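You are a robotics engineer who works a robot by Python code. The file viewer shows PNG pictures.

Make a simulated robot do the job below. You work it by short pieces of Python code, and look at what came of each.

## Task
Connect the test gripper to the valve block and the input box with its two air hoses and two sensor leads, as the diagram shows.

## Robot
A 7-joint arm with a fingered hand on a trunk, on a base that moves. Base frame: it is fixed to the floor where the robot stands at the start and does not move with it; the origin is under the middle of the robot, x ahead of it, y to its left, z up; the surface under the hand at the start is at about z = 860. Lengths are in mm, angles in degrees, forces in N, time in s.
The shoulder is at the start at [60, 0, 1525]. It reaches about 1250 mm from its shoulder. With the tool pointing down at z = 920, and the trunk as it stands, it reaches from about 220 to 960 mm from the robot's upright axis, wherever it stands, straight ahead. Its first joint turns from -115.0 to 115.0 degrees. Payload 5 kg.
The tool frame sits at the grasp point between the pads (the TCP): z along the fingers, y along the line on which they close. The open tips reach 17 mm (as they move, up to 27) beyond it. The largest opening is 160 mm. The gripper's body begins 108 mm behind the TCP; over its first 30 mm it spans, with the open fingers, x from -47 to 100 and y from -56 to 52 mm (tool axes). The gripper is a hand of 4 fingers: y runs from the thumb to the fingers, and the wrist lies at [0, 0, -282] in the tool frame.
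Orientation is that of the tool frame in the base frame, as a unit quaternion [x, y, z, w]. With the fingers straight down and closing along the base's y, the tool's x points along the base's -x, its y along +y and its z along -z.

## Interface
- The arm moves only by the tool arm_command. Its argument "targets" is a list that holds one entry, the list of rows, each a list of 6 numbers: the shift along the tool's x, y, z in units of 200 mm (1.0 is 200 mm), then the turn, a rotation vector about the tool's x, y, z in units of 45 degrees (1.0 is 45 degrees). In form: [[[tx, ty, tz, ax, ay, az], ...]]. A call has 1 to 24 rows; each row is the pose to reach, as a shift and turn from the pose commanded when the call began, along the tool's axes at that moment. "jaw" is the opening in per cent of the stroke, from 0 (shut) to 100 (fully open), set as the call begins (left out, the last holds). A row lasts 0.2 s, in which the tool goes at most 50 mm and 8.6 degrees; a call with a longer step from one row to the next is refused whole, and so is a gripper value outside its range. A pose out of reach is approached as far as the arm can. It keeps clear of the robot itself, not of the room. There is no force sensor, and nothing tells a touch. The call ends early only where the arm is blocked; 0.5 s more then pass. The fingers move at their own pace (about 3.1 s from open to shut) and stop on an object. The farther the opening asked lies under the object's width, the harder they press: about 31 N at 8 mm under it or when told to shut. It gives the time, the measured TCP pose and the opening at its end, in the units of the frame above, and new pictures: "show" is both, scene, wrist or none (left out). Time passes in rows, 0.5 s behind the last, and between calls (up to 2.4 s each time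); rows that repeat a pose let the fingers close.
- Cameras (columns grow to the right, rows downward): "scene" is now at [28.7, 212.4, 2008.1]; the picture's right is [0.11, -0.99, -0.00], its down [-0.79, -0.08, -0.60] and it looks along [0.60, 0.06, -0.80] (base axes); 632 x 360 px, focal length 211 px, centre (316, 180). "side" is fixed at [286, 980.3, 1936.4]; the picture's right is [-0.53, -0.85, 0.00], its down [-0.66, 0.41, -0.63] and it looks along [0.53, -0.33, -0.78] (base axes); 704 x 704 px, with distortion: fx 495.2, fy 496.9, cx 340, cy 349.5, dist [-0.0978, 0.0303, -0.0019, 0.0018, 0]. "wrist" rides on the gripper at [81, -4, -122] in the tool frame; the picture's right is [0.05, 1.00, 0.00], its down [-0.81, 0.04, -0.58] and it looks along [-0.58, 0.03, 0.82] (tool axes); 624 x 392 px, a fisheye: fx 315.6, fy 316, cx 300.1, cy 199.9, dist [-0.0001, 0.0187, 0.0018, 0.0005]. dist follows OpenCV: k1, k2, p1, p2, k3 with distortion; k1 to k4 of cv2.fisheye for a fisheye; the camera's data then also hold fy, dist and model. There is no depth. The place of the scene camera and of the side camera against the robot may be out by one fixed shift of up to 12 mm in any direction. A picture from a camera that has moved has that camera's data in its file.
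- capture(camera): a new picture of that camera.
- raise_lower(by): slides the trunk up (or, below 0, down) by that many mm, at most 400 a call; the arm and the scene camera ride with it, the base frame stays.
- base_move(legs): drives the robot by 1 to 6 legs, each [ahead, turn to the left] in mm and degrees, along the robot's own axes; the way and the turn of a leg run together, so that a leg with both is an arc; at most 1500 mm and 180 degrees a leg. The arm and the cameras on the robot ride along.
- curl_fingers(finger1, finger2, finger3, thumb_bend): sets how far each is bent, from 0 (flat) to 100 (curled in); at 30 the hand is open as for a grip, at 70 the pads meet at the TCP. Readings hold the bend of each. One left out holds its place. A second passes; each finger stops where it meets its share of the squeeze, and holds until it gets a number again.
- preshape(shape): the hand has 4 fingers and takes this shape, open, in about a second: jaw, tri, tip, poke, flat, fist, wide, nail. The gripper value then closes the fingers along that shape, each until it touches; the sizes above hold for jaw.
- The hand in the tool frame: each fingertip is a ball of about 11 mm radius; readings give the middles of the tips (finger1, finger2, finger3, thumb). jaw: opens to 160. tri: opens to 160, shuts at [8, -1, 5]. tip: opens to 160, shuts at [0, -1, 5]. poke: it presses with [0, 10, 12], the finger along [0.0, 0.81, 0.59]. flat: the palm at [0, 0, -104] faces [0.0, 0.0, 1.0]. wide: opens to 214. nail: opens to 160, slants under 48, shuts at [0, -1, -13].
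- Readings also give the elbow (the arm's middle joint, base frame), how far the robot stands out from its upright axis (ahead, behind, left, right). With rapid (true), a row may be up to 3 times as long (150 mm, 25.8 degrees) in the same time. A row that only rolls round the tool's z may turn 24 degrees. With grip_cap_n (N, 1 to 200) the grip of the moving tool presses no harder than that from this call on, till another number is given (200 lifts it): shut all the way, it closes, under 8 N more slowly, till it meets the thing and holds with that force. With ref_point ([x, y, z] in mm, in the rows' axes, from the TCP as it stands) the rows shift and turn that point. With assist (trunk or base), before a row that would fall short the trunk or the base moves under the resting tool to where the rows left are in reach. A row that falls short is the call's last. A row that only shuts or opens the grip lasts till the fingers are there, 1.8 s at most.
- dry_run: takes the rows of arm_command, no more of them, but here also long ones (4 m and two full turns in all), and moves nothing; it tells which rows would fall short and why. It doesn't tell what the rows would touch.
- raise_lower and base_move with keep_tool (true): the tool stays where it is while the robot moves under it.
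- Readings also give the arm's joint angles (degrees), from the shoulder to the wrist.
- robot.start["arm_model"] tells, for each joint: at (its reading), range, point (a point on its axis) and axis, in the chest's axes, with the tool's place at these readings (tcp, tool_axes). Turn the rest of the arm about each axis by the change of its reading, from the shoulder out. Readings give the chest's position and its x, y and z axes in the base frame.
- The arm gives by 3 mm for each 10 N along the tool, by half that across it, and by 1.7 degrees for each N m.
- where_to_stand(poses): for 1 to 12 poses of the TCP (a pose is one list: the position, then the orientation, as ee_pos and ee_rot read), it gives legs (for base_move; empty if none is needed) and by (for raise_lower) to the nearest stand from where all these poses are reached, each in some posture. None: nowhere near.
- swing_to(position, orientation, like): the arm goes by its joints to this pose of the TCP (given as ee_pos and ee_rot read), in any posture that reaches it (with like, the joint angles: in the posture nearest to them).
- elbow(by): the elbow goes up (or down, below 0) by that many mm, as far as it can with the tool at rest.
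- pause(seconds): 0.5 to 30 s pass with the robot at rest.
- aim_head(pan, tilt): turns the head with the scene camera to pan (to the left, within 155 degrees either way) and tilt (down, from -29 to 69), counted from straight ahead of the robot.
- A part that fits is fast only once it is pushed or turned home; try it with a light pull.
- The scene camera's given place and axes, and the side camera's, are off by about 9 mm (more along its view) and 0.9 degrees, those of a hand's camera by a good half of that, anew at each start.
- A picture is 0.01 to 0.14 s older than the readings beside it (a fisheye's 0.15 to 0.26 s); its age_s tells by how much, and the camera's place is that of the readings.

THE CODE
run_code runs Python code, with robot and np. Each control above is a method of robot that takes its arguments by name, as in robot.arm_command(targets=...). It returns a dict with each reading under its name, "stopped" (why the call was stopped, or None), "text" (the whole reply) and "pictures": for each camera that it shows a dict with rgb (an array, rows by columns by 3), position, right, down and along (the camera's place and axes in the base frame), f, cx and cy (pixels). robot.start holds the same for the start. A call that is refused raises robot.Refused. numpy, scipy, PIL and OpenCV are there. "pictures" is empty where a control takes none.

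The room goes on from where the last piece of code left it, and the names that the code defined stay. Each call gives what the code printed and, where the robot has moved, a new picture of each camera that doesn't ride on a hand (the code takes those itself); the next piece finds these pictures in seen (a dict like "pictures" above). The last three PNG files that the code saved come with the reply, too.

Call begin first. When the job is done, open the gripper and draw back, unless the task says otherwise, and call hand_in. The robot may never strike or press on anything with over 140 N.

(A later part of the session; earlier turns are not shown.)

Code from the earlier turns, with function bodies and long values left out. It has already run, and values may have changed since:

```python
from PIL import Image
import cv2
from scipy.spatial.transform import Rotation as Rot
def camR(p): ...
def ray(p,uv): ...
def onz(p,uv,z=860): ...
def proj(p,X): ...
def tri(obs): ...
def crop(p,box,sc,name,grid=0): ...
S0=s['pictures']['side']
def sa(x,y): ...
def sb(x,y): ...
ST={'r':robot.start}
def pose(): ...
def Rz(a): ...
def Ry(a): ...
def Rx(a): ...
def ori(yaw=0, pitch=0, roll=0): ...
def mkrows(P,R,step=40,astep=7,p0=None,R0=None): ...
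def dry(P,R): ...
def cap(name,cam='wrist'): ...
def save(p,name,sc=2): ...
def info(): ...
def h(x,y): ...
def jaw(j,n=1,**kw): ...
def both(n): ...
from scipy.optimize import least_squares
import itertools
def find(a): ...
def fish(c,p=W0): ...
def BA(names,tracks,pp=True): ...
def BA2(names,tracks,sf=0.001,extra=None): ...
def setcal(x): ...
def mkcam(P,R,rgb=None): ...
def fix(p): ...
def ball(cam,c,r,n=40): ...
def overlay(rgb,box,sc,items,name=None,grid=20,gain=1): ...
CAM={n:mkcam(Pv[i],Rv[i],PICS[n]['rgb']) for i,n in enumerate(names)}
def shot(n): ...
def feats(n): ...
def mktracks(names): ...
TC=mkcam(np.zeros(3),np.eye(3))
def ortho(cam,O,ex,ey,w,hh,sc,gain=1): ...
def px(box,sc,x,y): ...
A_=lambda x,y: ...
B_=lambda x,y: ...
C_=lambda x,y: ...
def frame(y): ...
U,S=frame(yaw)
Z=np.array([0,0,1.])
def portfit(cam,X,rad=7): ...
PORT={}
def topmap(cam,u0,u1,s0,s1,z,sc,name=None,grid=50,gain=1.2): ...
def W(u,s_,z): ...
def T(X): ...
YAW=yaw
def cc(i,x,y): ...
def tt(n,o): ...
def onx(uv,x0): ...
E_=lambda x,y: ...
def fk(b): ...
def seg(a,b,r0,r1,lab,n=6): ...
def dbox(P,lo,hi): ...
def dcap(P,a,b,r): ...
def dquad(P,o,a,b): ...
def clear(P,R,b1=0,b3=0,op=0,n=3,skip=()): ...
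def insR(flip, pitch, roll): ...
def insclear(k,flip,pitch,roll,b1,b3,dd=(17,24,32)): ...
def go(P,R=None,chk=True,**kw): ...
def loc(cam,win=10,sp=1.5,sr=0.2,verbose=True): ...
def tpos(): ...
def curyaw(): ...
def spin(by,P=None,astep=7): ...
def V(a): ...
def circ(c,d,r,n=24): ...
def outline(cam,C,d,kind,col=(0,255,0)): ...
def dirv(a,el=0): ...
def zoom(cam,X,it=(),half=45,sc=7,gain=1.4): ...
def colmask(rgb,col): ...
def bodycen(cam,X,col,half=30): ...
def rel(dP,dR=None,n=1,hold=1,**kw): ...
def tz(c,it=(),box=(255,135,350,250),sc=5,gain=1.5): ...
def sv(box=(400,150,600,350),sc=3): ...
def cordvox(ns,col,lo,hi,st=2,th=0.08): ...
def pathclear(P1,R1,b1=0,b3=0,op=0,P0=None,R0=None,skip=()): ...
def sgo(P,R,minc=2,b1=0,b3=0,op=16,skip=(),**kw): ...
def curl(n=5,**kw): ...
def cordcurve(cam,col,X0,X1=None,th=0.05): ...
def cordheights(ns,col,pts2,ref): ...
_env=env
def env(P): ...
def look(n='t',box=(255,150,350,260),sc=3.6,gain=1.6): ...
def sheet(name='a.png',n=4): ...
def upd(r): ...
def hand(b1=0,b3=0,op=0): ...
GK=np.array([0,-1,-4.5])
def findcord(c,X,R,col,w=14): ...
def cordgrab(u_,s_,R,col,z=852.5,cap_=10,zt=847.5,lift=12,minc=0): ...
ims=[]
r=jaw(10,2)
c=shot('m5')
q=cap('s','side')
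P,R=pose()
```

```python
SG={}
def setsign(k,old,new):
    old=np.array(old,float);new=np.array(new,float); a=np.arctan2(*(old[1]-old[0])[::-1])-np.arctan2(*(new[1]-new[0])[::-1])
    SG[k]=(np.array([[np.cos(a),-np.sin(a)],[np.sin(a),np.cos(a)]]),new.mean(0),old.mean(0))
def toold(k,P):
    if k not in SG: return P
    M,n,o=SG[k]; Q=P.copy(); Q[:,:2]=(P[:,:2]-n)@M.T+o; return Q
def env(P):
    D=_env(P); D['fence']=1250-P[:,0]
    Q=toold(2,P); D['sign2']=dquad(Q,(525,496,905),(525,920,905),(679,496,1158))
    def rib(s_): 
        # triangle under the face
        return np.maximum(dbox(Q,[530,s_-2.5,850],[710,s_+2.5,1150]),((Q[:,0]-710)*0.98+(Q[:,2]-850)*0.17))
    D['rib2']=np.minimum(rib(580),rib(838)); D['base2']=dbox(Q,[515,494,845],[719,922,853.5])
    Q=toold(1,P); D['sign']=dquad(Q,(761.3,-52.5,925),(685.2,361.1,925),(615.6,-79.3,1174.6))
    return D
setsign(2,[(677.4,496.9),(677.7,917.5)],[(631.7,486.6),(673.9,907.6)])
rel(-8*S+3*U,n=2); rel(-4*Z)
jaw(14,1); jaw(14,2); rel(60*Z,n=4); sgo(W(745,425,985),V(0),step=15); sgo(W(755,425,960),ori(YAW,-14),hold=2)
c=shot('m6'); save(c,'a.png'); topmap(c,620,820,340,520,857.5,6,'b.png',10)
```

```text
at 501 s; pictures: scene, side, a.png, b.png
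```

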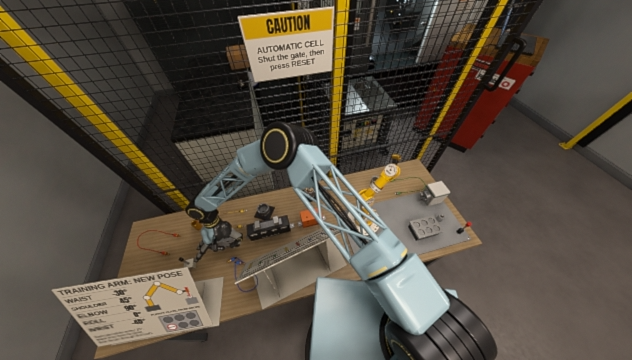

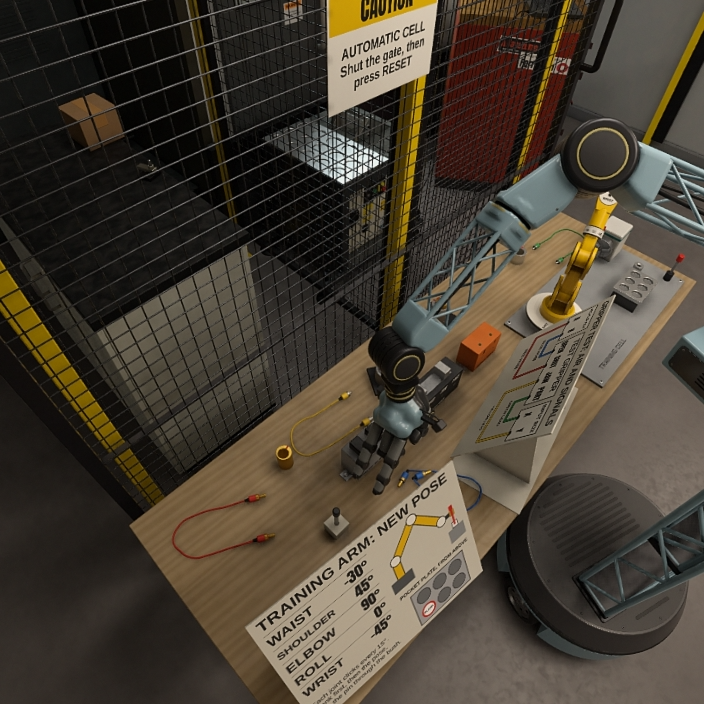

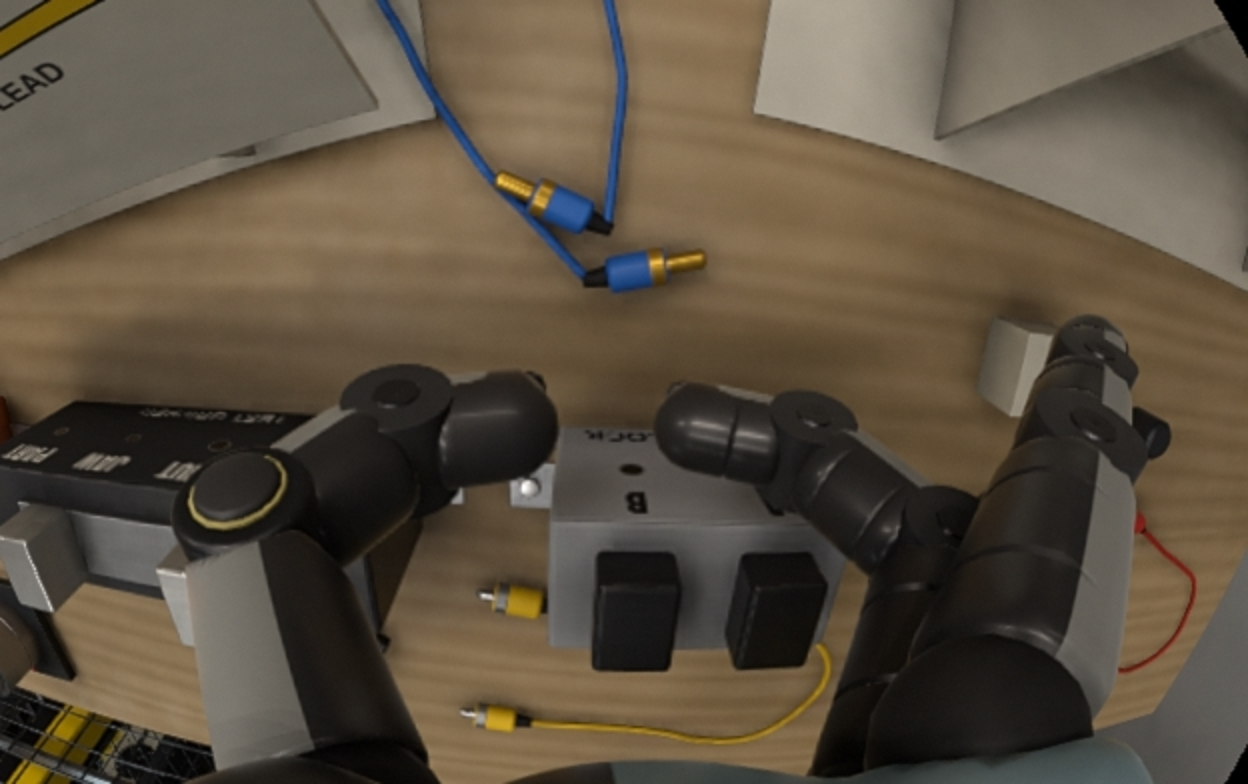

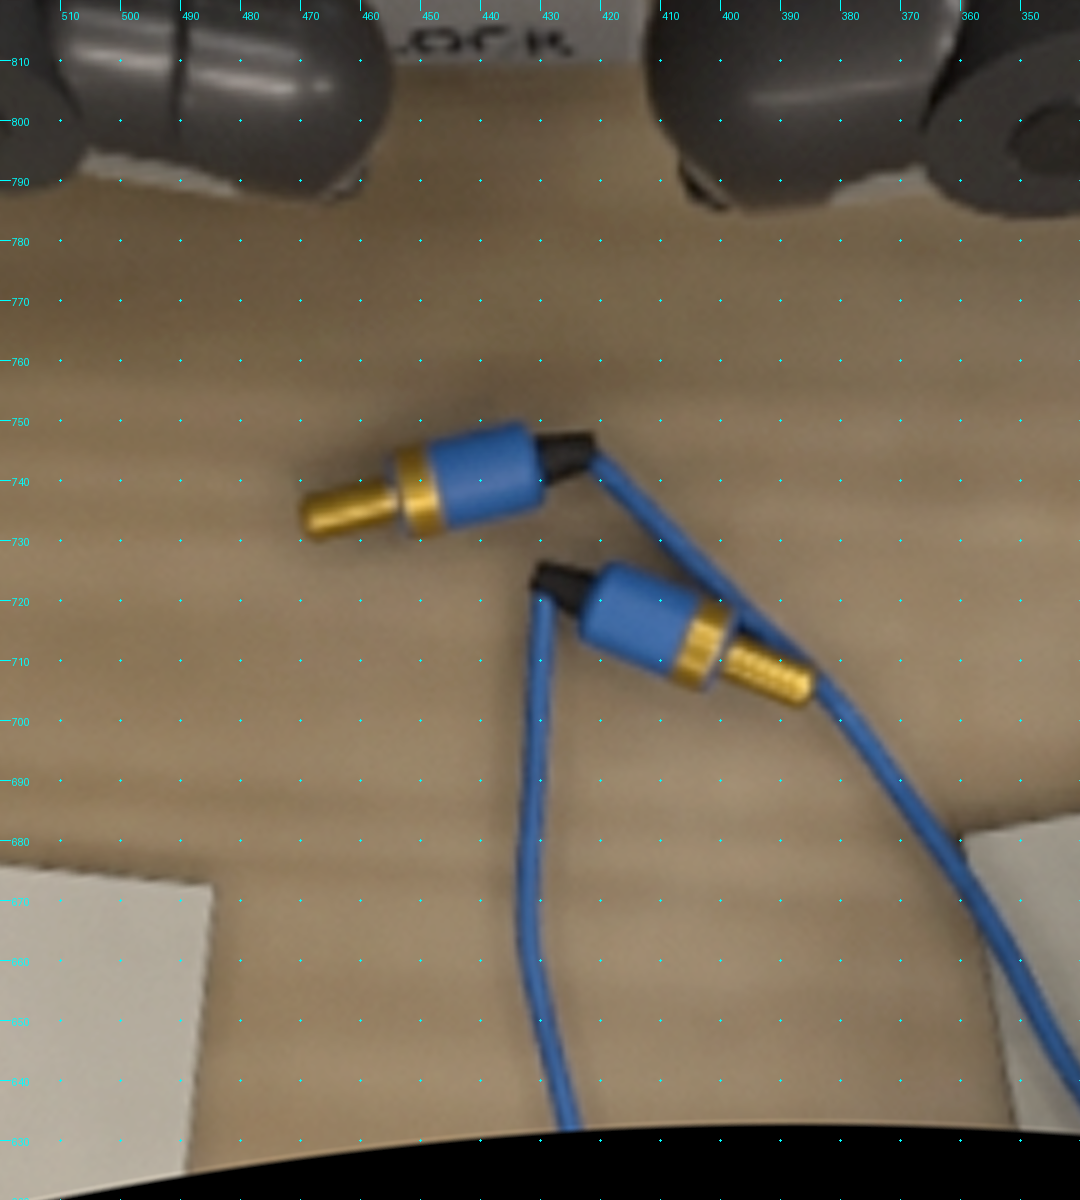

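```python
LM=[]
for k in PORT:
    LM.append((k,PORT[k],-S,-Z,8,8)); LM.append((k+'_lab',PORT[k]+25*Z,-S,-Z,17 if len(k)>1 else 8,10))
LM+=[('vb',W(810.6,487,862),-S,-Z,20,7),('vb2',W(810.6,448,862),-S,-Z,20,7),('tg',W(810.6,262,862),-S,-Z,20,7),('tg2',W(810.6,222,862),-S,-Z,20,7),('ib',W(810.6,17,862),-S,-Z,30,7)]
def mtri(obs): return tri([(CAM[n],uv) for n,uv in obs])[0]
led1=mtri([('d2',B_(210,362)),('d1',(105,141)),('w3',h(232,243)),('c0',(92.5,154))]); led2=mtri([('d2',B_(487,371)),('d1',(155,141)),('w3',h(291,242)),('c0',(128.5,154))]); print(T(led1),T(led2))
LM+=[('led1',led1,-S,-U,8,8),('led2',led2,-S,-U,8,8)]
for n,s_ in (('t1',402),('t2',358),('t3',127),('t4',82.5),('t5',-48),('t6',532)): LM.append((n,W(841,s_,853),-S,-U,13,15))
for n,s_ in (('sol1',442.5),('sol2',492.5)): LM.append((n,W(841,s_,952),-S,-U,19,25))
REFS=['d0','d1','d2','d3','d4','d5','w4','c0','c1','c2','c3','c4','c5','c6','c7','c8','nail30']
def safe(uv): return (uv[...,0]>3)&(uv[...,0]<620)&(uv[...,1]>3)&((uv[...,1]<155)|((uv[...,1]<300)&(uv[...,0]>240)&(uv[...,0]<365)))
def patch(cam,X,ex,ey,a,b,sc=4):
    g=ortho(cam,X-a*ex-b*ey,ex,ey,2*a,2*b,sc).astype(np.float32); return np.log(g.sum(2)+25).astype(np.float32)
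def lmobs(cam,win=5,th=0.8):
    out=[]
    for n,X,ex,ey,a,b in LM:
        nrm=np.cross(ey,ex); v=cam['position']-X; dist=np.linalg.norm(v); v/=dist
        if v@nrm<0.18 or dist>420: continue
        cs=np.array([X+i*a*ex+j*b*ey for i in(-1,1) for j in(-1,1)]); uv=proj(cam,cs)
        if uv.min()<2 or uv[:,0].max()>621 or uv[:,1].max()>389: continue
        rs=[]
        for rn in REFS:
            w=CAM[rn]['position']-X; dw=np.linalg.norm(w); w/=dw
            if w@nrm>0.18 and safe(proj(CAM[rn],cs)).all(): rs.append((np.arccos(min(w@v,1))+dw/600,rn))
        if not rs: continue
        cur=cv2.GaussianBlur(patch(cam,X,ex,ey,a+win,b+win),(0,0),2); ds=[]
        for _,rn in sorted(rs)[:3]:
            t=cv2.GaussianBlur(patch(CAM[rn],X,ex,ey,a,b),(0,0),1); m=cv2.matchTemplate(cur,t,cv2.TM_CCOEFF_NORMED); i,j=np.unravel_index(m.argmax(),m.shape)
            if m.max()>th and 0<i<m.shape[0]-1 and 0<j<m.shape[1]-1:
                di=.5*(m[i-1,j]-m[i+1,j])/(m[i-1,j]-2*m[i,j]+m[i+1,j]); dj=.5*(m[i,j-1]-m[i,j+1])/(m[i,j-1]-2*m[i,j]+m[i,j+1])
                ds.append([(j+dj)/4-win,(i+di)/4-win])
        if ds: d=np.mean(ds,0); out.append((n,X,proj(cam,X+d[0]*ex+d[1]*ey)))
    return out
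def loc2(cam,sp=1.5,sr=0.15,verbose=True):
    c=cam
    for it in range(2):
        o=lmobs(c,6 if it==0 else 3)
        if len(o)<2: print('loc2: few',len(o)); return cam
        X=np.array([q[1] for q in o]);u=np.array([q[2] for q in o])
        mk=lambda x:mkcam(cam['P']+x[:3],Rot.from_rotvec(x[3:],degrees=True).as_matrix()@cam['R'],cam['rgb'])
        def f(x):
            e=(proj(mk(x),X)-u)/.35; n=np.linalg.norm(e,axis=1,keepdims=True)
            return np.r_[(e*np.sqrt(np.log1p((n/1.5)**2))*1.5/np.maximum(n,1e-9)).ravel(),x[:3]/sp,x[3:]/sr]
        r0=least_squares(lambda x:np.r_[((proj(mk(x),X)-u)/.35).ravel(),x[:3]/sp,x[3:]/sr],np.zeros(6),loss='soft_l1')
        r=least_squares(f,r0.x); c=mk(r.x)
    e=np.linalg.norm(proj(c,X)-u,axis=1); sd=np.sqrt(np.diag(np.linalg.inv(r.jac.T@r.jac)))
    if verbose: print('loc2 dP',T(r.x[:3]),'sd',np.round(sd[:3],2).tolist(),'dR',np.round(T(r.x[3:]),2).tolist(),' '.join('%s:%.1f'%(q[0],x) for q,x in zip(o,e)))
    return c
for n in ('e1','h5','h6','j5','j6','m1','m2','m4','m5','m6','l2','i0','e2','h1'): print(n,end=' '); loc2(CAM[n])
```

```text
[829.6  -8.2 930.9] [831.2  42.9 927.2]
e1 loc2 dP [-0.   0.5 -0.6] sd [0.26, 0.2, 0.17] dR [-0.14, -0.03, -0.02] A:0.2 B:0.0 B_lab:0.4 OPEN:0.1 OPEN_lab:0.0 SHUT:0.2 SHUT_lab:0.1 JAW:0.3 JAW_lab:0.1 PART:0.2 PART_lab:0.1 X:0.1 X_lab:0.2 Y:0.2 Y_lab:0.1 vb:0.1 vb2:0.3 ib:0.1 led1:0.2 led2:1.3 t1:0.2 t4:0.3 sol1:1.2
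h5 loc2 dP [-0.6  1.  -1. ] sd [0.17, 0.16, 0.19] dR [-0.08, 0.06, 0.03] A:0.3 B:0.2 B_lab:0.9 OPEN_lab:0.2 JAW:0.0 PART:0.5 PART_lab:0.2 vb:0.3
h6 loc2 dP [-0.5  0.3 -0.9] sd [0.21, 0.22, 0.22] dR [0.01, 0.04, -0.02] B:0.2 B_lab:0.5 JAW:0.0 PART:0.5 PART_lab:0.2 vb:0.2 vb2:0.1 tg2:0.2
j5 loc2 dP [-0.1 -0.4  0.2] sd [0.28, 0.35, 0.32] dR [-0.04, -0.02, 0.05] B:0.1 SHUT:0.1 SHUT_lab:0.0 JAW:0.1 JAW_lab:0.1 PART:0.3 PART_lab:0.2 vb2:0.2 sol1:2.5 sol2:0.2
j6 loc2 dP [-0.9  0.5 -1. ] sd [0.25, 0.24, 0.21] dR [0.07, 0.03, -0.04] A:0.1 A_lab:0.0 B:0.2 B_lab:0.1 OPEN:0.0 OPEN_lab:0.1 SHUT:0.1 SHUT_lab:0.3 JAW:0.2 JAW_lab:0.1 PART:0.2 PART_lab:0.1 X:0.3 vb2:0.1 tg:0.4 led2:1.2 t1:0.1 t2:0.1
m1 loc2 dP [-0.3  0.1  0.4] sd [0.24, 0.29, 0.31] dR [-0.0, 0.0, 0.04] A_lab:0.3 B_lab:0.3 OPEN:0.1 OPEN_lab:0.0 SHUT:0.1 SHUT_lab:0.1 JAW:0.2 JAW_lab:0.1 PART:0.3 tg2:0.4 sol1:1.4 sol2:0.4
m2 loc2 dP [-0.2 -1.3 -0.8] sd [0.22, 0.35, 0.33] dR [-0.05, 0.06, -0.04] A:0.3 A_lab:0.2 B:0.2 B_lab:0.5 SHUT:0.1 SHUT_lab:0.2 JAW:0.1 vb:0.0 tg2:0.3
m4 loc2 dP [-0.4  0.1 -0.4] sd [0.3, 0.23, 0.38] dR [-0.02, 0.04, 0.01] B:0.3 B_lab:0.2 OPEN:0.3 SHUT:0.2 SHUT_lab:0.1 JAW:0.2 JAW_lab:0.2 PART:0.1
m5 loc2 dP [ 0.3  0.1 -0.3] sd [0.34, 0.37, 0.38] dR [-0.15, 0.01, 0.07] A:1.0 B:0.2 SHUT:0.0 JAW:0.1 JAW_lab:0.2 vb:0.4 tg2:0.5 t2:0.8
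m6 loc2 dP [-0.5 -0.1  0. ] sd [0.25, 0.3, 0.39] dR [-0.04, -0.0, 0.1] B:0.3 B_lab:0.1 SHUT:0.3 JAW:0.1 JAW_lab:0.2 PART:0.2 tg2:0.1 sol2:0.1
l2 loc2: few 1
i0 loc2 dP [-0.6 -1.1 -0.6] sd [0.48, 0.64, 0.96] dR [0.0, 0.0, 0.04] A:0.1 B:0.2 B_lab:0.0 vb2:0.2 t1:0.2 t2:0.9 sol1:1.2
e2 loc2 dP [ 0.3 -1.  -0.3] sd [0.63, 0.64, 1.47] dR [-0.04, -0.02, 0.0] led1:0.1 led2:2.6
h1 loc2 dP [-0.4 -2.7 -0.4] sd [0.51, 0.6, 1.46] dR [-0.07, 0.01, 0.04] sol1:3.1 sol2:0.1
at 501 s; pictures: none, as the robot has not moved
```

```python
from scipy.optimize import minimize
DIM={'hose':dict(ln=16.,rn=3.8,lc=5.5,rc=7.7,lb=23.,rb=7.4,le=32.,r0=4.2,r1=3.),'sens':dict(ln=9.5,rn=2.7,lc=5.5,rc=7.7,lb=23.,rb=7.4,le=32.,r0=4.2,r1=3.)}
def edges(cam,C,d,D):
    v=cam['position']-C; a=np.cross(d,v); a/=np.linalg.norm(a); b=np.cross(a,d); behind=v@d<0   # b faces the camera
    E=[]
    def side(l0,l1,r0,r1,n):
        for sg in(-1,1): E.append(np.array([C-(l0+(l1-l0)*t)*d+sg*(r0+(r1-r0)*t)*a for t in np.linspace(0,1,n)]))
    def arc(l,r,sg,w=55,n=9): E.append(np.array([C-l*d+r*(np.sin(t)*a+sg*np.cos(t)*b) for t in np.radians(np.linspace(-w,w,n))]))
    if behind:
        if D['ln']>12: side(-D['ln']+2.5,-5,D['rn'],D['rn'],7)
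        else: side(-D['ln']+2.2,-D['ln']+4,D['rn'],D['rn'],3)
        arc(-D['ln']+1,D['rn']-.3,1,75); arc(0.4,D['rc'],1,70,11); arc(D['lc'],D['rb'],1,40); side(D['lb']+2,D['le']-1,D['r0']-.25,D['r1']+.1,6); arc(D['lb'],D['r0'],1,60)
        side(D['lb']-2.5,D['lb']-1,D['rb'],D['rb'],3)
    else:
        side(-D['ln']+2.5,-3,D['rn'],D['rn'],7); arc(-D['ln']+.5,D['rn']-.8,-1,75); arc(D['lc'],D['rc'],1,45); arc(D['lb']-.7,D['rb'],1,50); side(D['lb']+5,D['le']-1,D['r0']-.6,D['r1']+.1,4); side(0.5,3,D['rc'],D['rc'],3); arc(D['le'],D['r1'],1,60,5)
    return E
def gradimg(rgb,box,sg):
    f=np.log(rgb[box[1]:box[3],box[0]:box[2]].astype(np.float32)+20); f=cv2.resize(f,None,fx=4,fy=4,interpolation=cv2.INTER_CUBIC); f=cv2.GaussianBlur(f,(0,0),sg*4)
    return np.gradient(f,axis=1)*4,np.gradient(f,axis=0)*4
def escore(G,box,cam,E):
    uv=proj(cam,np.vstack(E)); i=0; N=[]
    for e in E:
        q=uv[i:i+len(e)]; t=np.gradient(q,axis=0); t/=np.linalg.norm(t,axis=1,keepdims=True)+1e-9; N.append(np.c_[t[:,1],-t[:,0]]); i+=len(e)
    N=np.vstack(N); q=(((uv-box[:2])+.5)*4-.5).astype(np.float32).reshape(1,-1,2)
    gx=cv2.remap(G[0],q[...,0],q[...,1],cv2.INTER_LINEAR)[0]; gy=cv2.remap(G[1],q[...,0],q[...,1],cv2.INTER_LINEAR)[0]
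    g=np.linalg.norm(gx*N[:,:1]+gy*N[:,1:],axis=1); return np.sqrt(g+.01).mean()
def hpose(x,flip):
    # x: collar-front distance, y, z at the pinch, yaw, pitch(nose up +)
    sgn=1 if flip else -1; ya,pi=np.radians(x[3:5]); d=np.array([sgn*np.cos(ya)*np.cos(pi),np.sin(ya)*np.cos(pi),-np.sin(pi)])
    return np.array([0,x[1],x[2]])+x[0]*d,d
def handfit(rgb,kind,x0,flip=0,sd=(3,2,0.3,8,1.5),D=None,multi=True):
    D=D or DIM[kind]; box=np.array([230,110,375,290]); x0=np.array(x0,float); sd=np.array(sd); G1=gradimg(rgb,box,1.3);G2=gradimg(rgb,box,.55)
    def f(y,G): x=x0+y*sd; return -escore(G,box,TC,edges(TC,*hpose(x,flip),D))+0.003*(y@y)
    st=[np.array([a,b,0,c_,0]) for a in(-.6,0,.6) for b in(-.6,0,.6) for c_ in (-.7,0,.7)] if multi else [np.zeros(5)]
    st=sorted(st,key=lambda y:f(y,G1))[:3]; best=None
    for y in st:
        for G,h_ in((G1,.3),(G2,.12)): r=minimize(f,y,args=(G,),method='Nelder-Mead',options=dict(initial_simplex=np.vstack([y,y+h_*np.eye(5)]),xatol=.01,fatol=1e-5,maxfev=350)); y=r.x
        if best is None or r.fun<best.fun: best=r
    return x0+best.x*sd,-best.fun
def showfit(rgb,kind,x,flip=0,box=(262,140,342,260),sc=6,extra=()):
    return np.array(overlay(rgb,box,sc,[(proj(TC,e),(0,255,0)) for e in edges(TC,*hpose(x,flip),DIM[kind])]+list(extra),None,10,1.5))
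x,sc_=handfit(CAM['g5']['rgb'],'hose',[14.5,-.5,9.3,0,0],sd=(3,2,.01,8,.01)); print(x,sc_)
ks=['ln','rn','lc','rc','lb','rb','r0','r1']; box=np.array([230,110,375,290]); G=gradimg(CAM['g5']['rgb'],box,.55)
def f(y):
    D=dict(DIM['hose']); D.update({k:D[k]+y[3+i] for i,k in enumerate(ks)}); xx=x+[y[0],y[1],0,y[2]*2,0]
    return -escore(G,box,TC,edges(TC,*hpose(xx,0),D))+0.001*(y@y)
r=minimize(f,np.zeros(11),method='Nelder-Mead',options=dict(initial_simplex=np.vstack([np.zeros(11),.3*np.eye(11)]),maxfev=3000)); print(r.fun,np.round(r.x,2).tolist())
for i,k in enumerate(ks): DIM['hose'][k]+=round(r.x[3+i],2)
print(DIM['hose']); out=[]
for n in ('g5','g7','g9'):
    x,sc_=handfit(CAM[n]['rgb'],'hose',[14.5,-.5,9.3,0,0],sd=(3,2,.5,8,3 if n!='g9' else 12)); print(n,x,sc_); out.append(showfit(CAM[n]['rgb'],'hose',x))
Image.fromarray(np.hstack(out)).save('a.png')
```

```text
[14.9  1.   9.3  0.2  0. ] 0.5128229846724961
-0.5444714830850884 [0.1, 0.01, 0.06, 0.98, -0.06, 1.13, 0.23, 0.42, 0.15, -0.1, -0.04]
{'ln': np.float64(16.98), 'rn': np.float64(3.7399999999999998), 'lc': np.float64(6.63), 'rc': np.float64(7.930000000000001), 'lb': np.float64(23.42), 'rb': np.float64(7.550000000000001), 'le': 32.0, 'r0': np.float64(4.1000000000000005), 'r1': np.float64(2.96)}
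g5 [15.   1.   9.3  0.3  0.2] 0.5453316871408952
g7 [15.   0.7  9.4  0.2 -0.2] 0.6208349825943034
g9 [15.2  0.2  9.1  1.1 13.8] 0.6189301590340903
at 501 s; pictures: a.png
```

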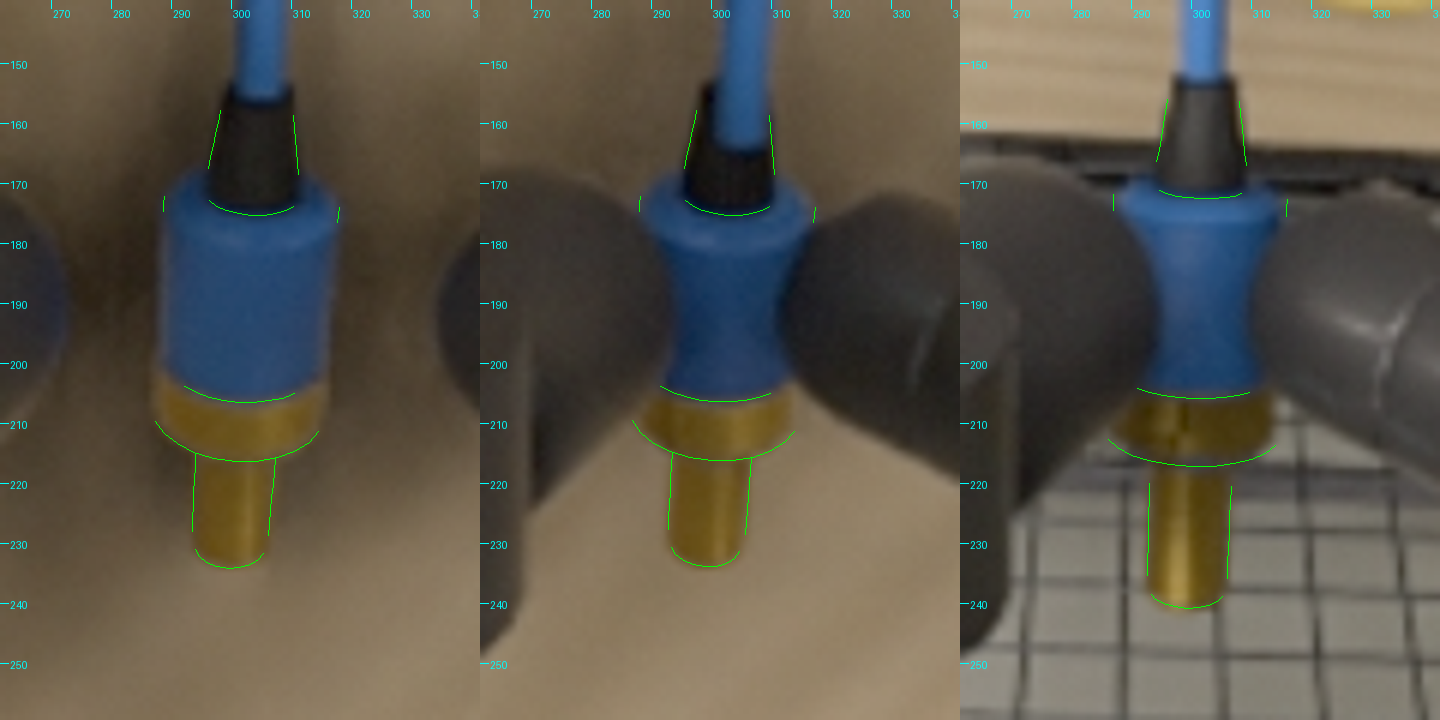

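```python
ZP=858.0
def tablefit(cam,kind,u_,s_,a,sd=(2,2,6),z=None,pr=0.002):
    # u_,s_: body centre (14.5 behind the collar front)
    z=z or ZP; D=DIM[kind]; uv=proj(cam,W(u_,s_,z)); box=np.array([max(0,uv[0]-75),max(0,uv[1]-75),min(624,uv[0]+75),min(392,uv[1]+75)]).astype(int)
    G1=gradimg(cam['rgb'],box,1.2);G2=gradimg(cam['rgb'],box,.55); x0=np.array([u_,s_,a],float); sd=np.array(sd)
    def ps(x): d=dirv(x[2]); return W(x[0],x[1],z)+14.5*d,d
    def f(y,G): return -escore(G,box,cam,edges(cam,*ps(x0+y*sd),D))+pr*(y@y)
    st=sorted([np.array(q) for q in itertools.product((-1.5,-.75,0,.75,1.5),(-1.5,-.75,0,.75,1.5),(-1,0,1))],key=lambda y:f(y,G1))[:3]; best=None
    for y in st:
        for G,h_ in((G1,.3),(G2,.12)): r=minimize(f,y,args=(G,),method='Nelder-Mead',options=dict(initial_simplex=np.vstack([y,y+h_*np.eye(3)]),xatol=.01,fatol=1e-5,maxfev=200)); y=r.x
        if best is None or r.fun<best.fun: best=r
    x=x0+best.x*sd; C,d=ps(x); print('tablefit',x,round(-best.fun,2))
    return x,zoom(cam,C-8*d,[(proj(cam,e),(0,255,0)) for e in edges(cam,C,d,D)],half=50,sc=6)
GH=np.array([0,0.3,9.3])
sgo(W(770,430,1000),V(0)); upd(robot.preshape(shape='tip')); jaw(15,1); jaw(15,1); r=jaw(15,2); print(r['width'])
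R=V(85); Pg=W(740.7,438.5,857.6); print(clear(Pg-R@GH,R,op=10,n=4))
sgo(W(750,430,1000),R); sgo(Pg-R@GH+40*Z,R,op=10,hold=2); c=shot('n0'); c=loc2(c)
x,im=tablefit(CAM['n0'],'hose',740.7,439,103); Image.fromarray(im).save('a.png'); save(c,'b.png'); info()
```

```text
24.2
[(-1.2, 'valve', 'th'), (10.5, 'sol', 'th'), (19.3, 'table', 'f2'), (19.7, 'base2', 'f3')]
loc2 dP [ 1.4 -0.6 -0.4] sd [0.26, 0.37, 0.46] dR [-0.07, -0.08, 0.07] B:0.4 t1:0.3 t2:0.3 sol1:1.3
tablefit [738.4 439.4 103.5] 0.56
pos [628.5, 591.2, 907.4] rot [0.751, -0.661, 0.001, -0.001] w 24.2 J [-39.4, 77.3, 44.9, 88.5, -71.1, 46.8, -79.7] elbow [691.5, 251.1, 1498.6] base [231.6, -33.3, -7.5] chest [229.6, -29.3, 1415.7]
at 511 s; pictures: scene, side, a.png, b.png
```

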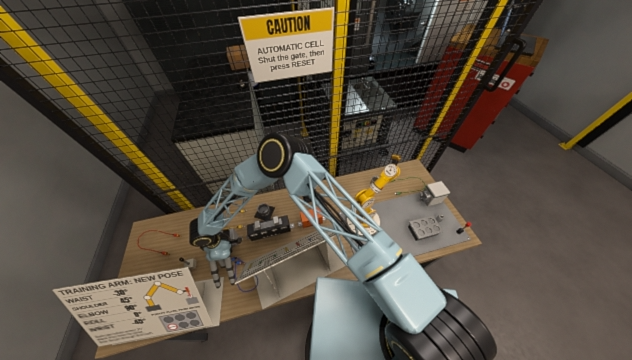

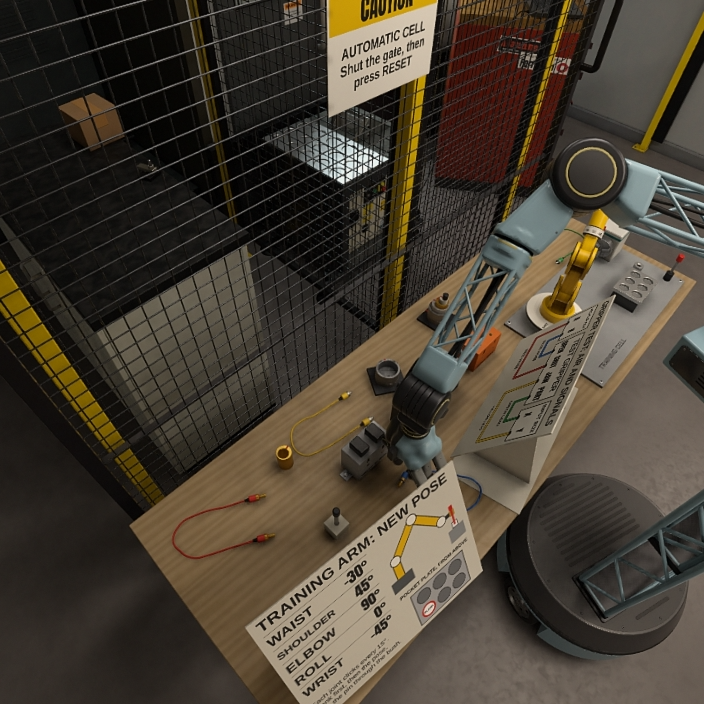

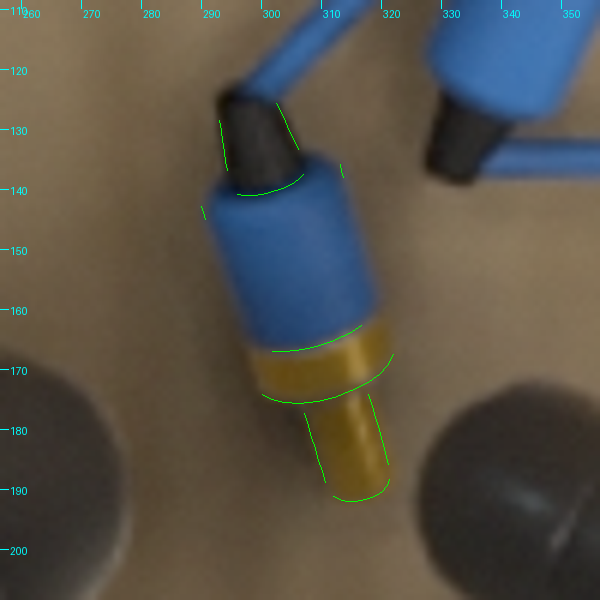

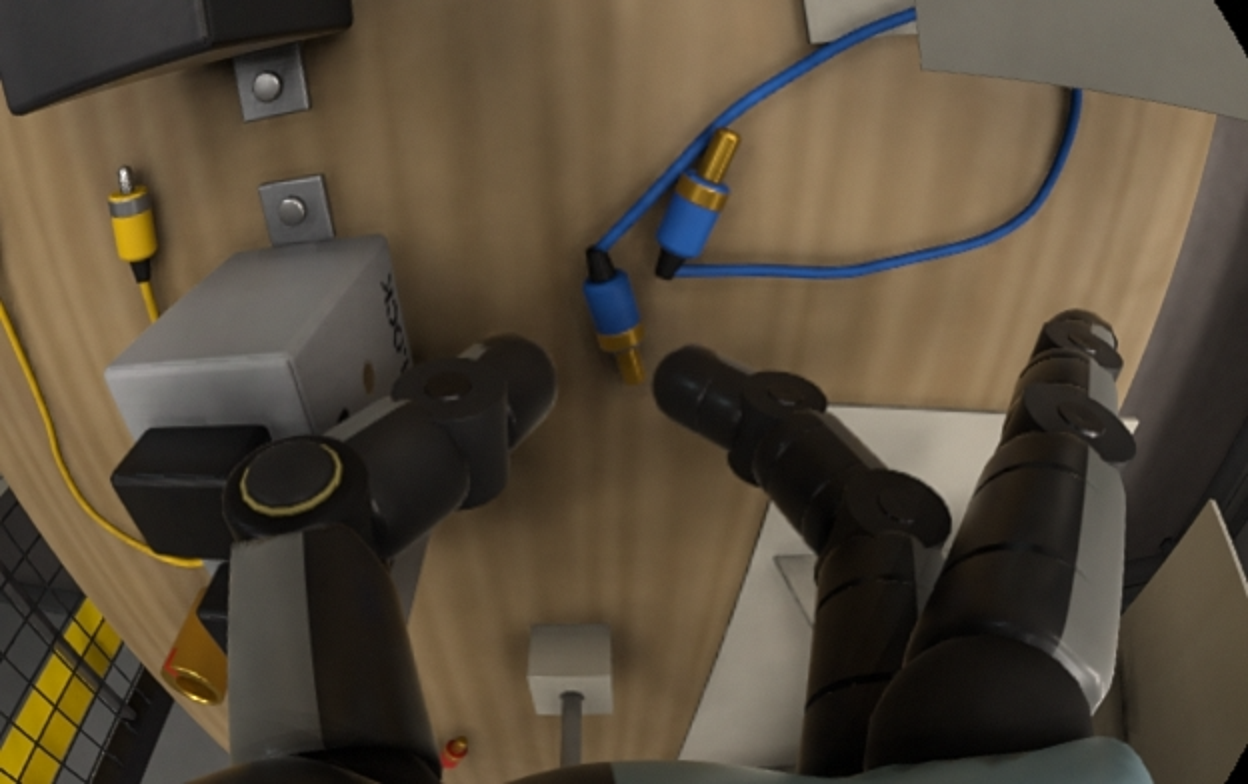

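```python
def look(n='t',box=(255,135,350,255),sc=3.6,gain=1.6):
    c=shot(n); r=ST['r']; print(n,r['time'],T(c['P']),r['width'],r['fingertips'][1],r['fingertips'][3],r['bend']); ims.append(tz(c,box=box,sc=sc,gain=gain)); return c
ims=[]; R=V(88); Pg=W(738.4,438.6,858)
P=Pg-R@GH; P[2]=869.5
go(P,R,step=10,hold=2); look(); rel(-2.2*Z); look()
jaw(0,1,grip_cap_n=10); jaw(0,2); c=look('n1'); sheet(n=3)
print(handfit(c['rgb'],'hose',[15.5,.3,9.3,5,0],sd=(3,2,.3,8,1)))
```

```text
t 512.7 [737.3 439.3 870.3] 22.0 [0.2, 22.0, 5.8] [-0.2, -23.9, 4.9] [2.0, 64.0, 2.0, 65.0]
t 513.6 [736.8 439.5 868.4] 23.5 [0.2, 22.0, 5.8] [0.3, -23.8, 3.8] [2.0, 64.0, 2.0, 64.0]
n1 516.2 [738.9 440.5 869.3] 8.2 [0.2, 13.0, 5.8] [-0.4, -19.6, 4.3] [11.0, 69.0, 13.0, 67.0]
(array([13.2, -1.1,  9.4,  9.1, -0.2]), np.float64(0.5522999187634804))
at 516 s; pictures: scene, side, a.png
```

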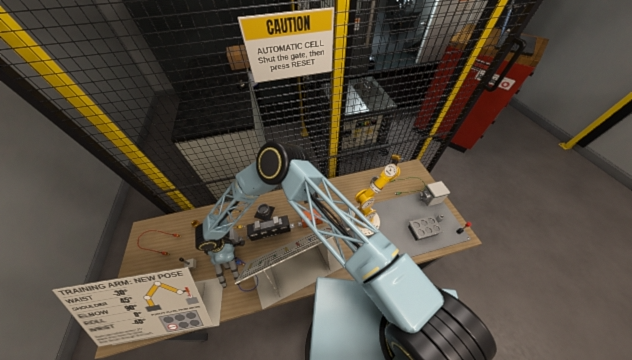

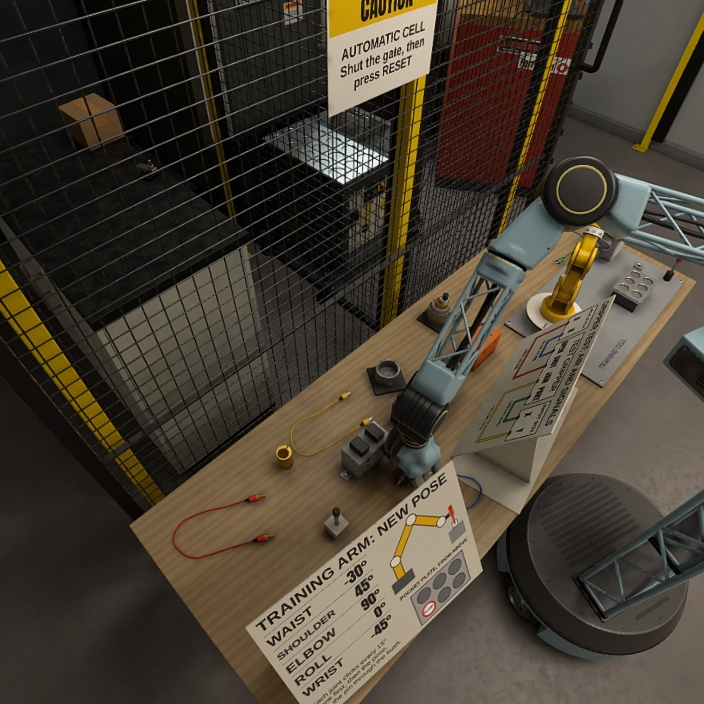

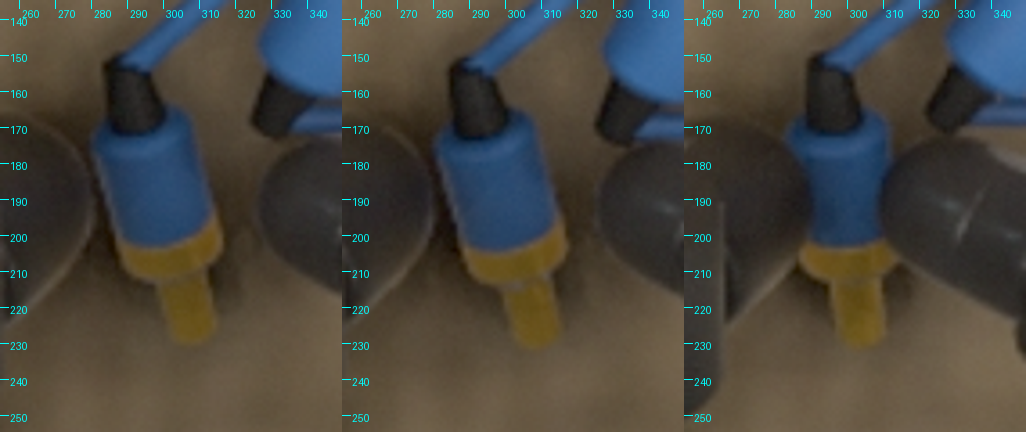

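```python
ims=[]
rel(1.5*Z); rel(9*S-4*U,n=3); rel(-1.5*Z); look()
jaw(12,2); c=look('n2'); x,im=tablefit(c,'hose',735,449,97)
R=V(x[2]); Pg=W(x[0],x[1],858)-1.5*dirv(x[2]); P=Pg-R@GH; P[2]=868.5
go(P,R,step=5,astep=3,hold=1); look()
for i in range(3):
    rel(-1*Z); c=look('n3'); print(handfit(c['rgb'],'hose',[16,.3,9.3,0,0],sd=(3,2,.01,8,.01))[0].round(2).tolist())
sheet(n=3)
```

```text
t 518.2 [733.4 447.5 869.4] 7.6 [-1.0, 12.8, 7.9] [0.3, -17.5, 4.2] [11.0, 69.0, 13.0, 67.0]
n2 520.1 [733.9 448.  868.2] 17.5 [-0.7, 10.7, 4.6] [-0.2, -20.8, 3.1] [8.0, 71.0, 8.0, 65.0]
tablefit [736.6 447.6  92.6] 0.52
t 521.2 [736.3 445.5 869. ] 18.4 [-1.1, 20.4, 5.7] [0.1, -21.4, 3.8] [1.0, 65.0, 1.0, 65.0]
n3 521.8 [736.6 445.5 868.9] 19.0 [-1.1, 20.4, 5.7] [0.1, -21.4, 3.8] [1.0, 65.0, 1.0, 65.0]
[14.57, 1.18, 9.3, -0.11, 0.0]
n3 522.4 [736.4 446.3 868.6] 19.0 [-1.1, 20.4, 5.7] [0.1, -21.4, 3.8] [1.0, 65.0, 1.0, 65.0]
[14.69, 1.52, 9.3, -0.2, 0.0]
n3 523.0 [736.5 446.3 868.4] 20.1 [-1.1, 20.4, 5.7] [0.1, -21.4, 3.8] [1.0, 65.0, 1.0, 65.0]
[14.84, 1.33, 9.3, -0.27, -0.0]
at 523 s; pictures: scene, side, a.png
```

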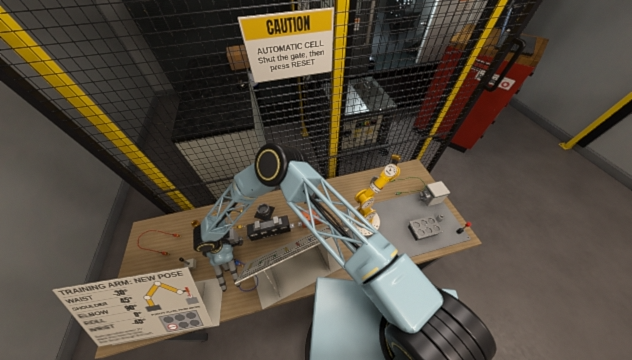

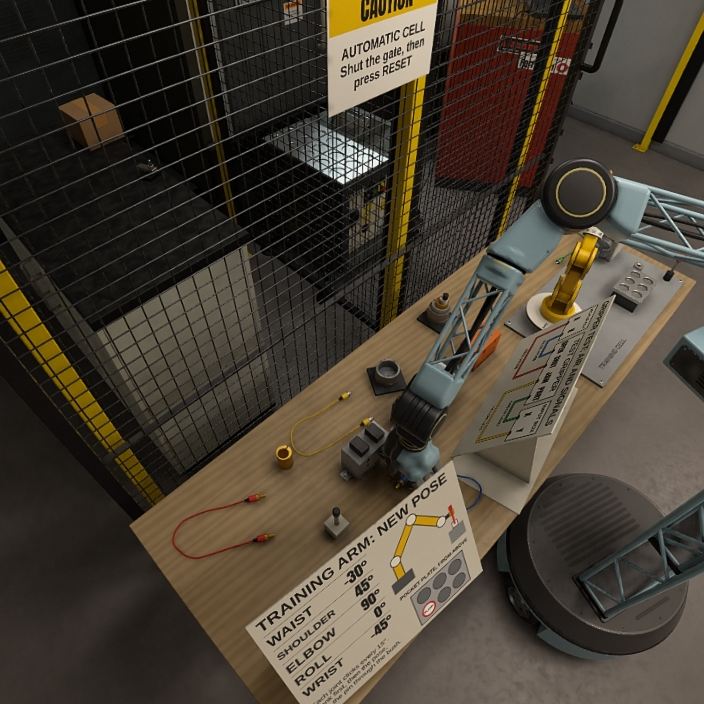

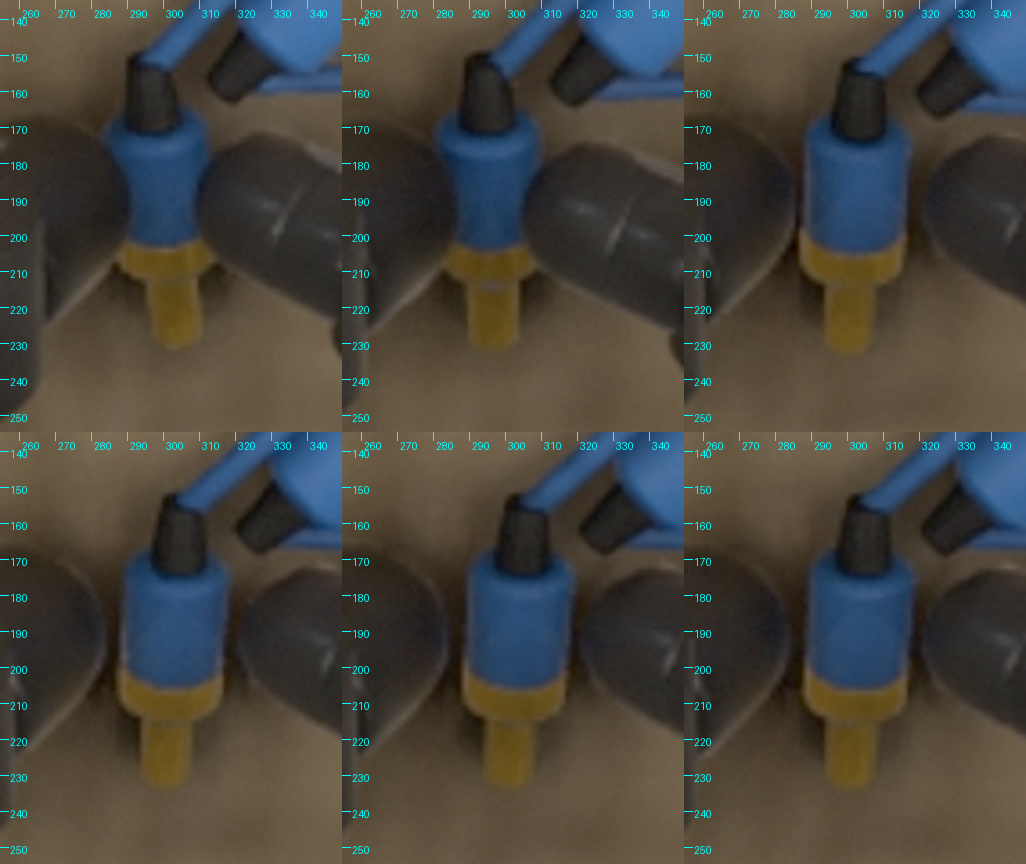

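```python
ims=[]; fits=[]
def hf(n,kind='hose',flip=0,x0=None,sd=(2,1.5,.3,4,2)):
    c=look(n); x,s_=handfit(c['rgb'],kind,HX['x'] if x0 is None else x0,flip,sd=sd); x[2]=x[2]; print('   hand',x.round(2).tolist(),round(s_,2)); HX['x']=x; return c,x
HX={}
rel(1.8*Z)
jaw(0,1,grip_cap_n=20); upd(robot.curl_fingers(finger1=0,finger3=0)); c,x=hf('n4',x0=[14.8,.5,9.7,0,0],sd=(2,1.5,.01,4,.01))
def insertpose(k,x,kind,gap,roll=0,flip=0,pitch=None):
    C,d=hpose(x,flip); R0=insR(flip,0,roll)
    dw=R0@d; ax=np.cross(dw,U); R=Rot.from_rotvec(ax/max(np.linalg.norm(ax),1e-9)*np.arcsin(np.linalg.norm(ax))).as_matrix()@R0
    return PORT[k]-(gap+DIM[kind]['ln'])*U-R@C,R
P0,R0=pose(); sgo(P0+30*Z-3*U,R0,op=0,step=12,minc=-3)
sgo(W(745,443,902),V(45),op=0,step=15,astep=6)
P,R=insertpose('B',x,'hose',8); sgo(P,R,op=0,step=12,astep=6,hold=1)
c,x=hf('n5'); c=loc2(c); info()
def nose(c,x,kind,flip=0):
    C,d=hpose(x,flip); return c['P']+c['R']@(C+DIM[kind]['ln']*d),c['R']@d
tp,dw=nose(c,x,'hose'); print('tip-port',T(tp-PORT['B']),'dir',np.degrees(T(dw)[1:]))
Image.fromarray(showfit(c['rgb'],'hose',x,box=(250,140,355,280),sc=7,extra=[(proj(c,circ(PORT['B'],U,4.5)),(255,0,255))])).save('a.png')
```

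```text
n4 526.0 [737.1 447.2 869.1] 132.8 [-0.1, 14.1, 5.5] [-0.3, -16.5, 4.3] [0.0, 68.0, 6.0, 68.0]
   hand [14.57, 0.1, 9.7, -1.65, 0.0] 0.51
go: off by [ 0.  -0.  -3.4]
n5 531.3 [770.8 443.1 900.7] 133.3 [-0.1, 14.1, 5.5] [-0.3, -16.5, 4.3] [0.0, 68.0, 4.0, 68.0]
   hand [14.24, 0.16, 9.75, -0.24, -0.42] 0.57
loc2 dP [-1.8  1.7 -0.7] sd [0.83, 0.3, 0.82] dR [-0.02, 0.02, 0.03] A_lab:3.1 B:0.2 B_lab:0.2
pos [655.2, 600.9, 900.8] rot [-0.124, 0.992, -0.002, 0.0] w 133.3 J [-45.1, 74.2, 34.6, 83.9, -57.1, 40.8, -6.3] elbow [664.7, 281.5, 1518.4] base [231.6, -33.3, -7.5] chest [230.2, -27.6, 1416.7]
tip-port [-10.4   3.2  -2.7] dir [ 1.4 -0.5]
at 531 s; pictures: scene, side, a.png
```

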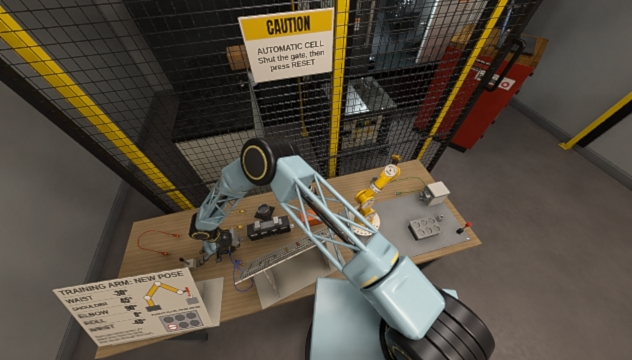

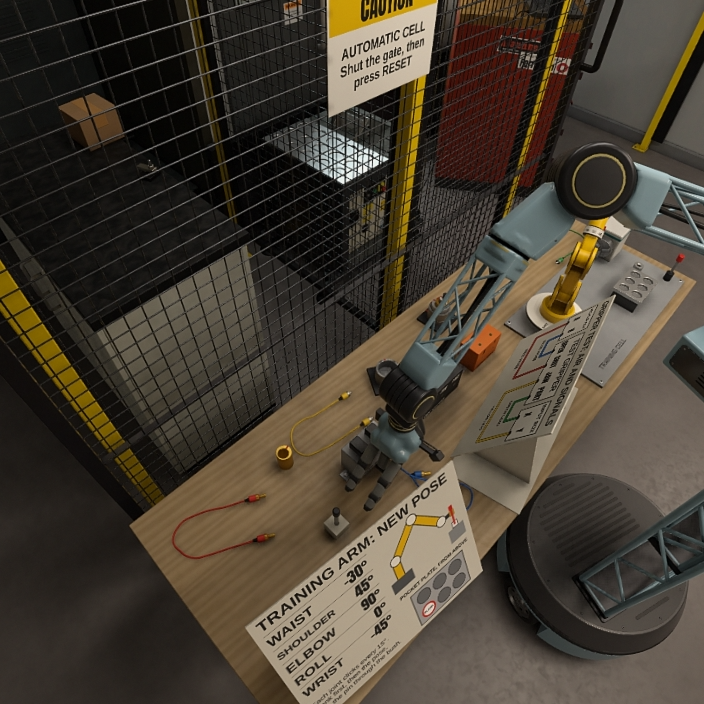

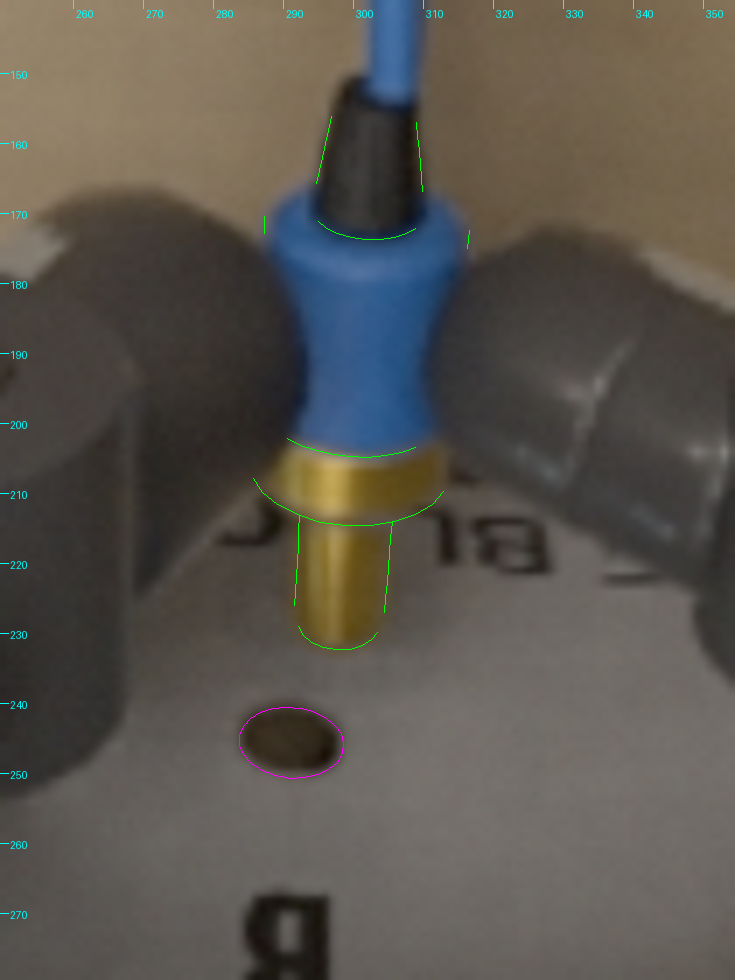

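```python
def servo(c,x,kind,k,gap,flip=0,rot=True,dz=0,ds=0,**kw):
    tp,dw=nose(c,x,kind,flip); ax=np.cross(dw,U); dR=np.degrees(ax) if rot else np.zeros(3)
    tgt=PORT[k]-gap*U+dz*Z+ds*S; arm=tp-c['P']; dP=tgt-(c['P']+Rot.from_rotvec(dR,degrees=True).apply(arm))
    n=int(np.ceil(max(np.linalg.norm(dP)/4,1))); return rel(dP,dR,n=n,hold=1,**kw)
def meas(n,kind,k,flip=0,**kw):
    c,x=hf(n,kind,flip,**kw); c=loc2(c); tp,dw=nose(c,x,kind,flip); print('   tip-port',T(tp-PORT[k]).round(2).tolist(),'dir',np.degrees(T(dw)[1:])); return c,x
def portview(c,x,kind,k,flip=0,name='a.png',sc=7):
    im=showfit(c['rgb'],kind,x,flip,box=(250,140,355,280),sc=sc,extra=[(proj(c,circ(PORT[k],U,4.5 if kind=='hose' else 3.2)),(255,0,255))])
    if name: Image.fromarray(im).save(name)
    return im
servo(c,x,'hose','B',6); c,x=meas('n6','hose','B'); portview(c,x,'hose','B')
overlay(c['rgb'],(0,0,624,392),2,[(proj(c,l[1]),(0,255,0)) for l in LM],'b.png',50,1.4)
```

```text
n6 532.0 [773.6 441.4 903.5] 133.3 [-0.1, 14.1, 5.5] [-0.3, -16.5, 4.3] [0.0, 68.0, 4.0, 68.0]
   hand [14.3, 0.16, 9.78, -0.27, -0.34] 0.57
loc2 dP [ 0.4 -0.4 -1.7] sd [0.34, 0.18, 0.34] dR [-0.11, 0.05, 0.2] B:0.8 B_lab:0.2 OPEN:0.4 OPEN_lab:0.3 SHUT:0.3 SHUT_lab:0.3 tg:0.2
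   tip-port [-5.27, -1.33, -0.58] dir [0.2 0.2]
at 532 s; pictures: scene, side, a.png, b.png
```

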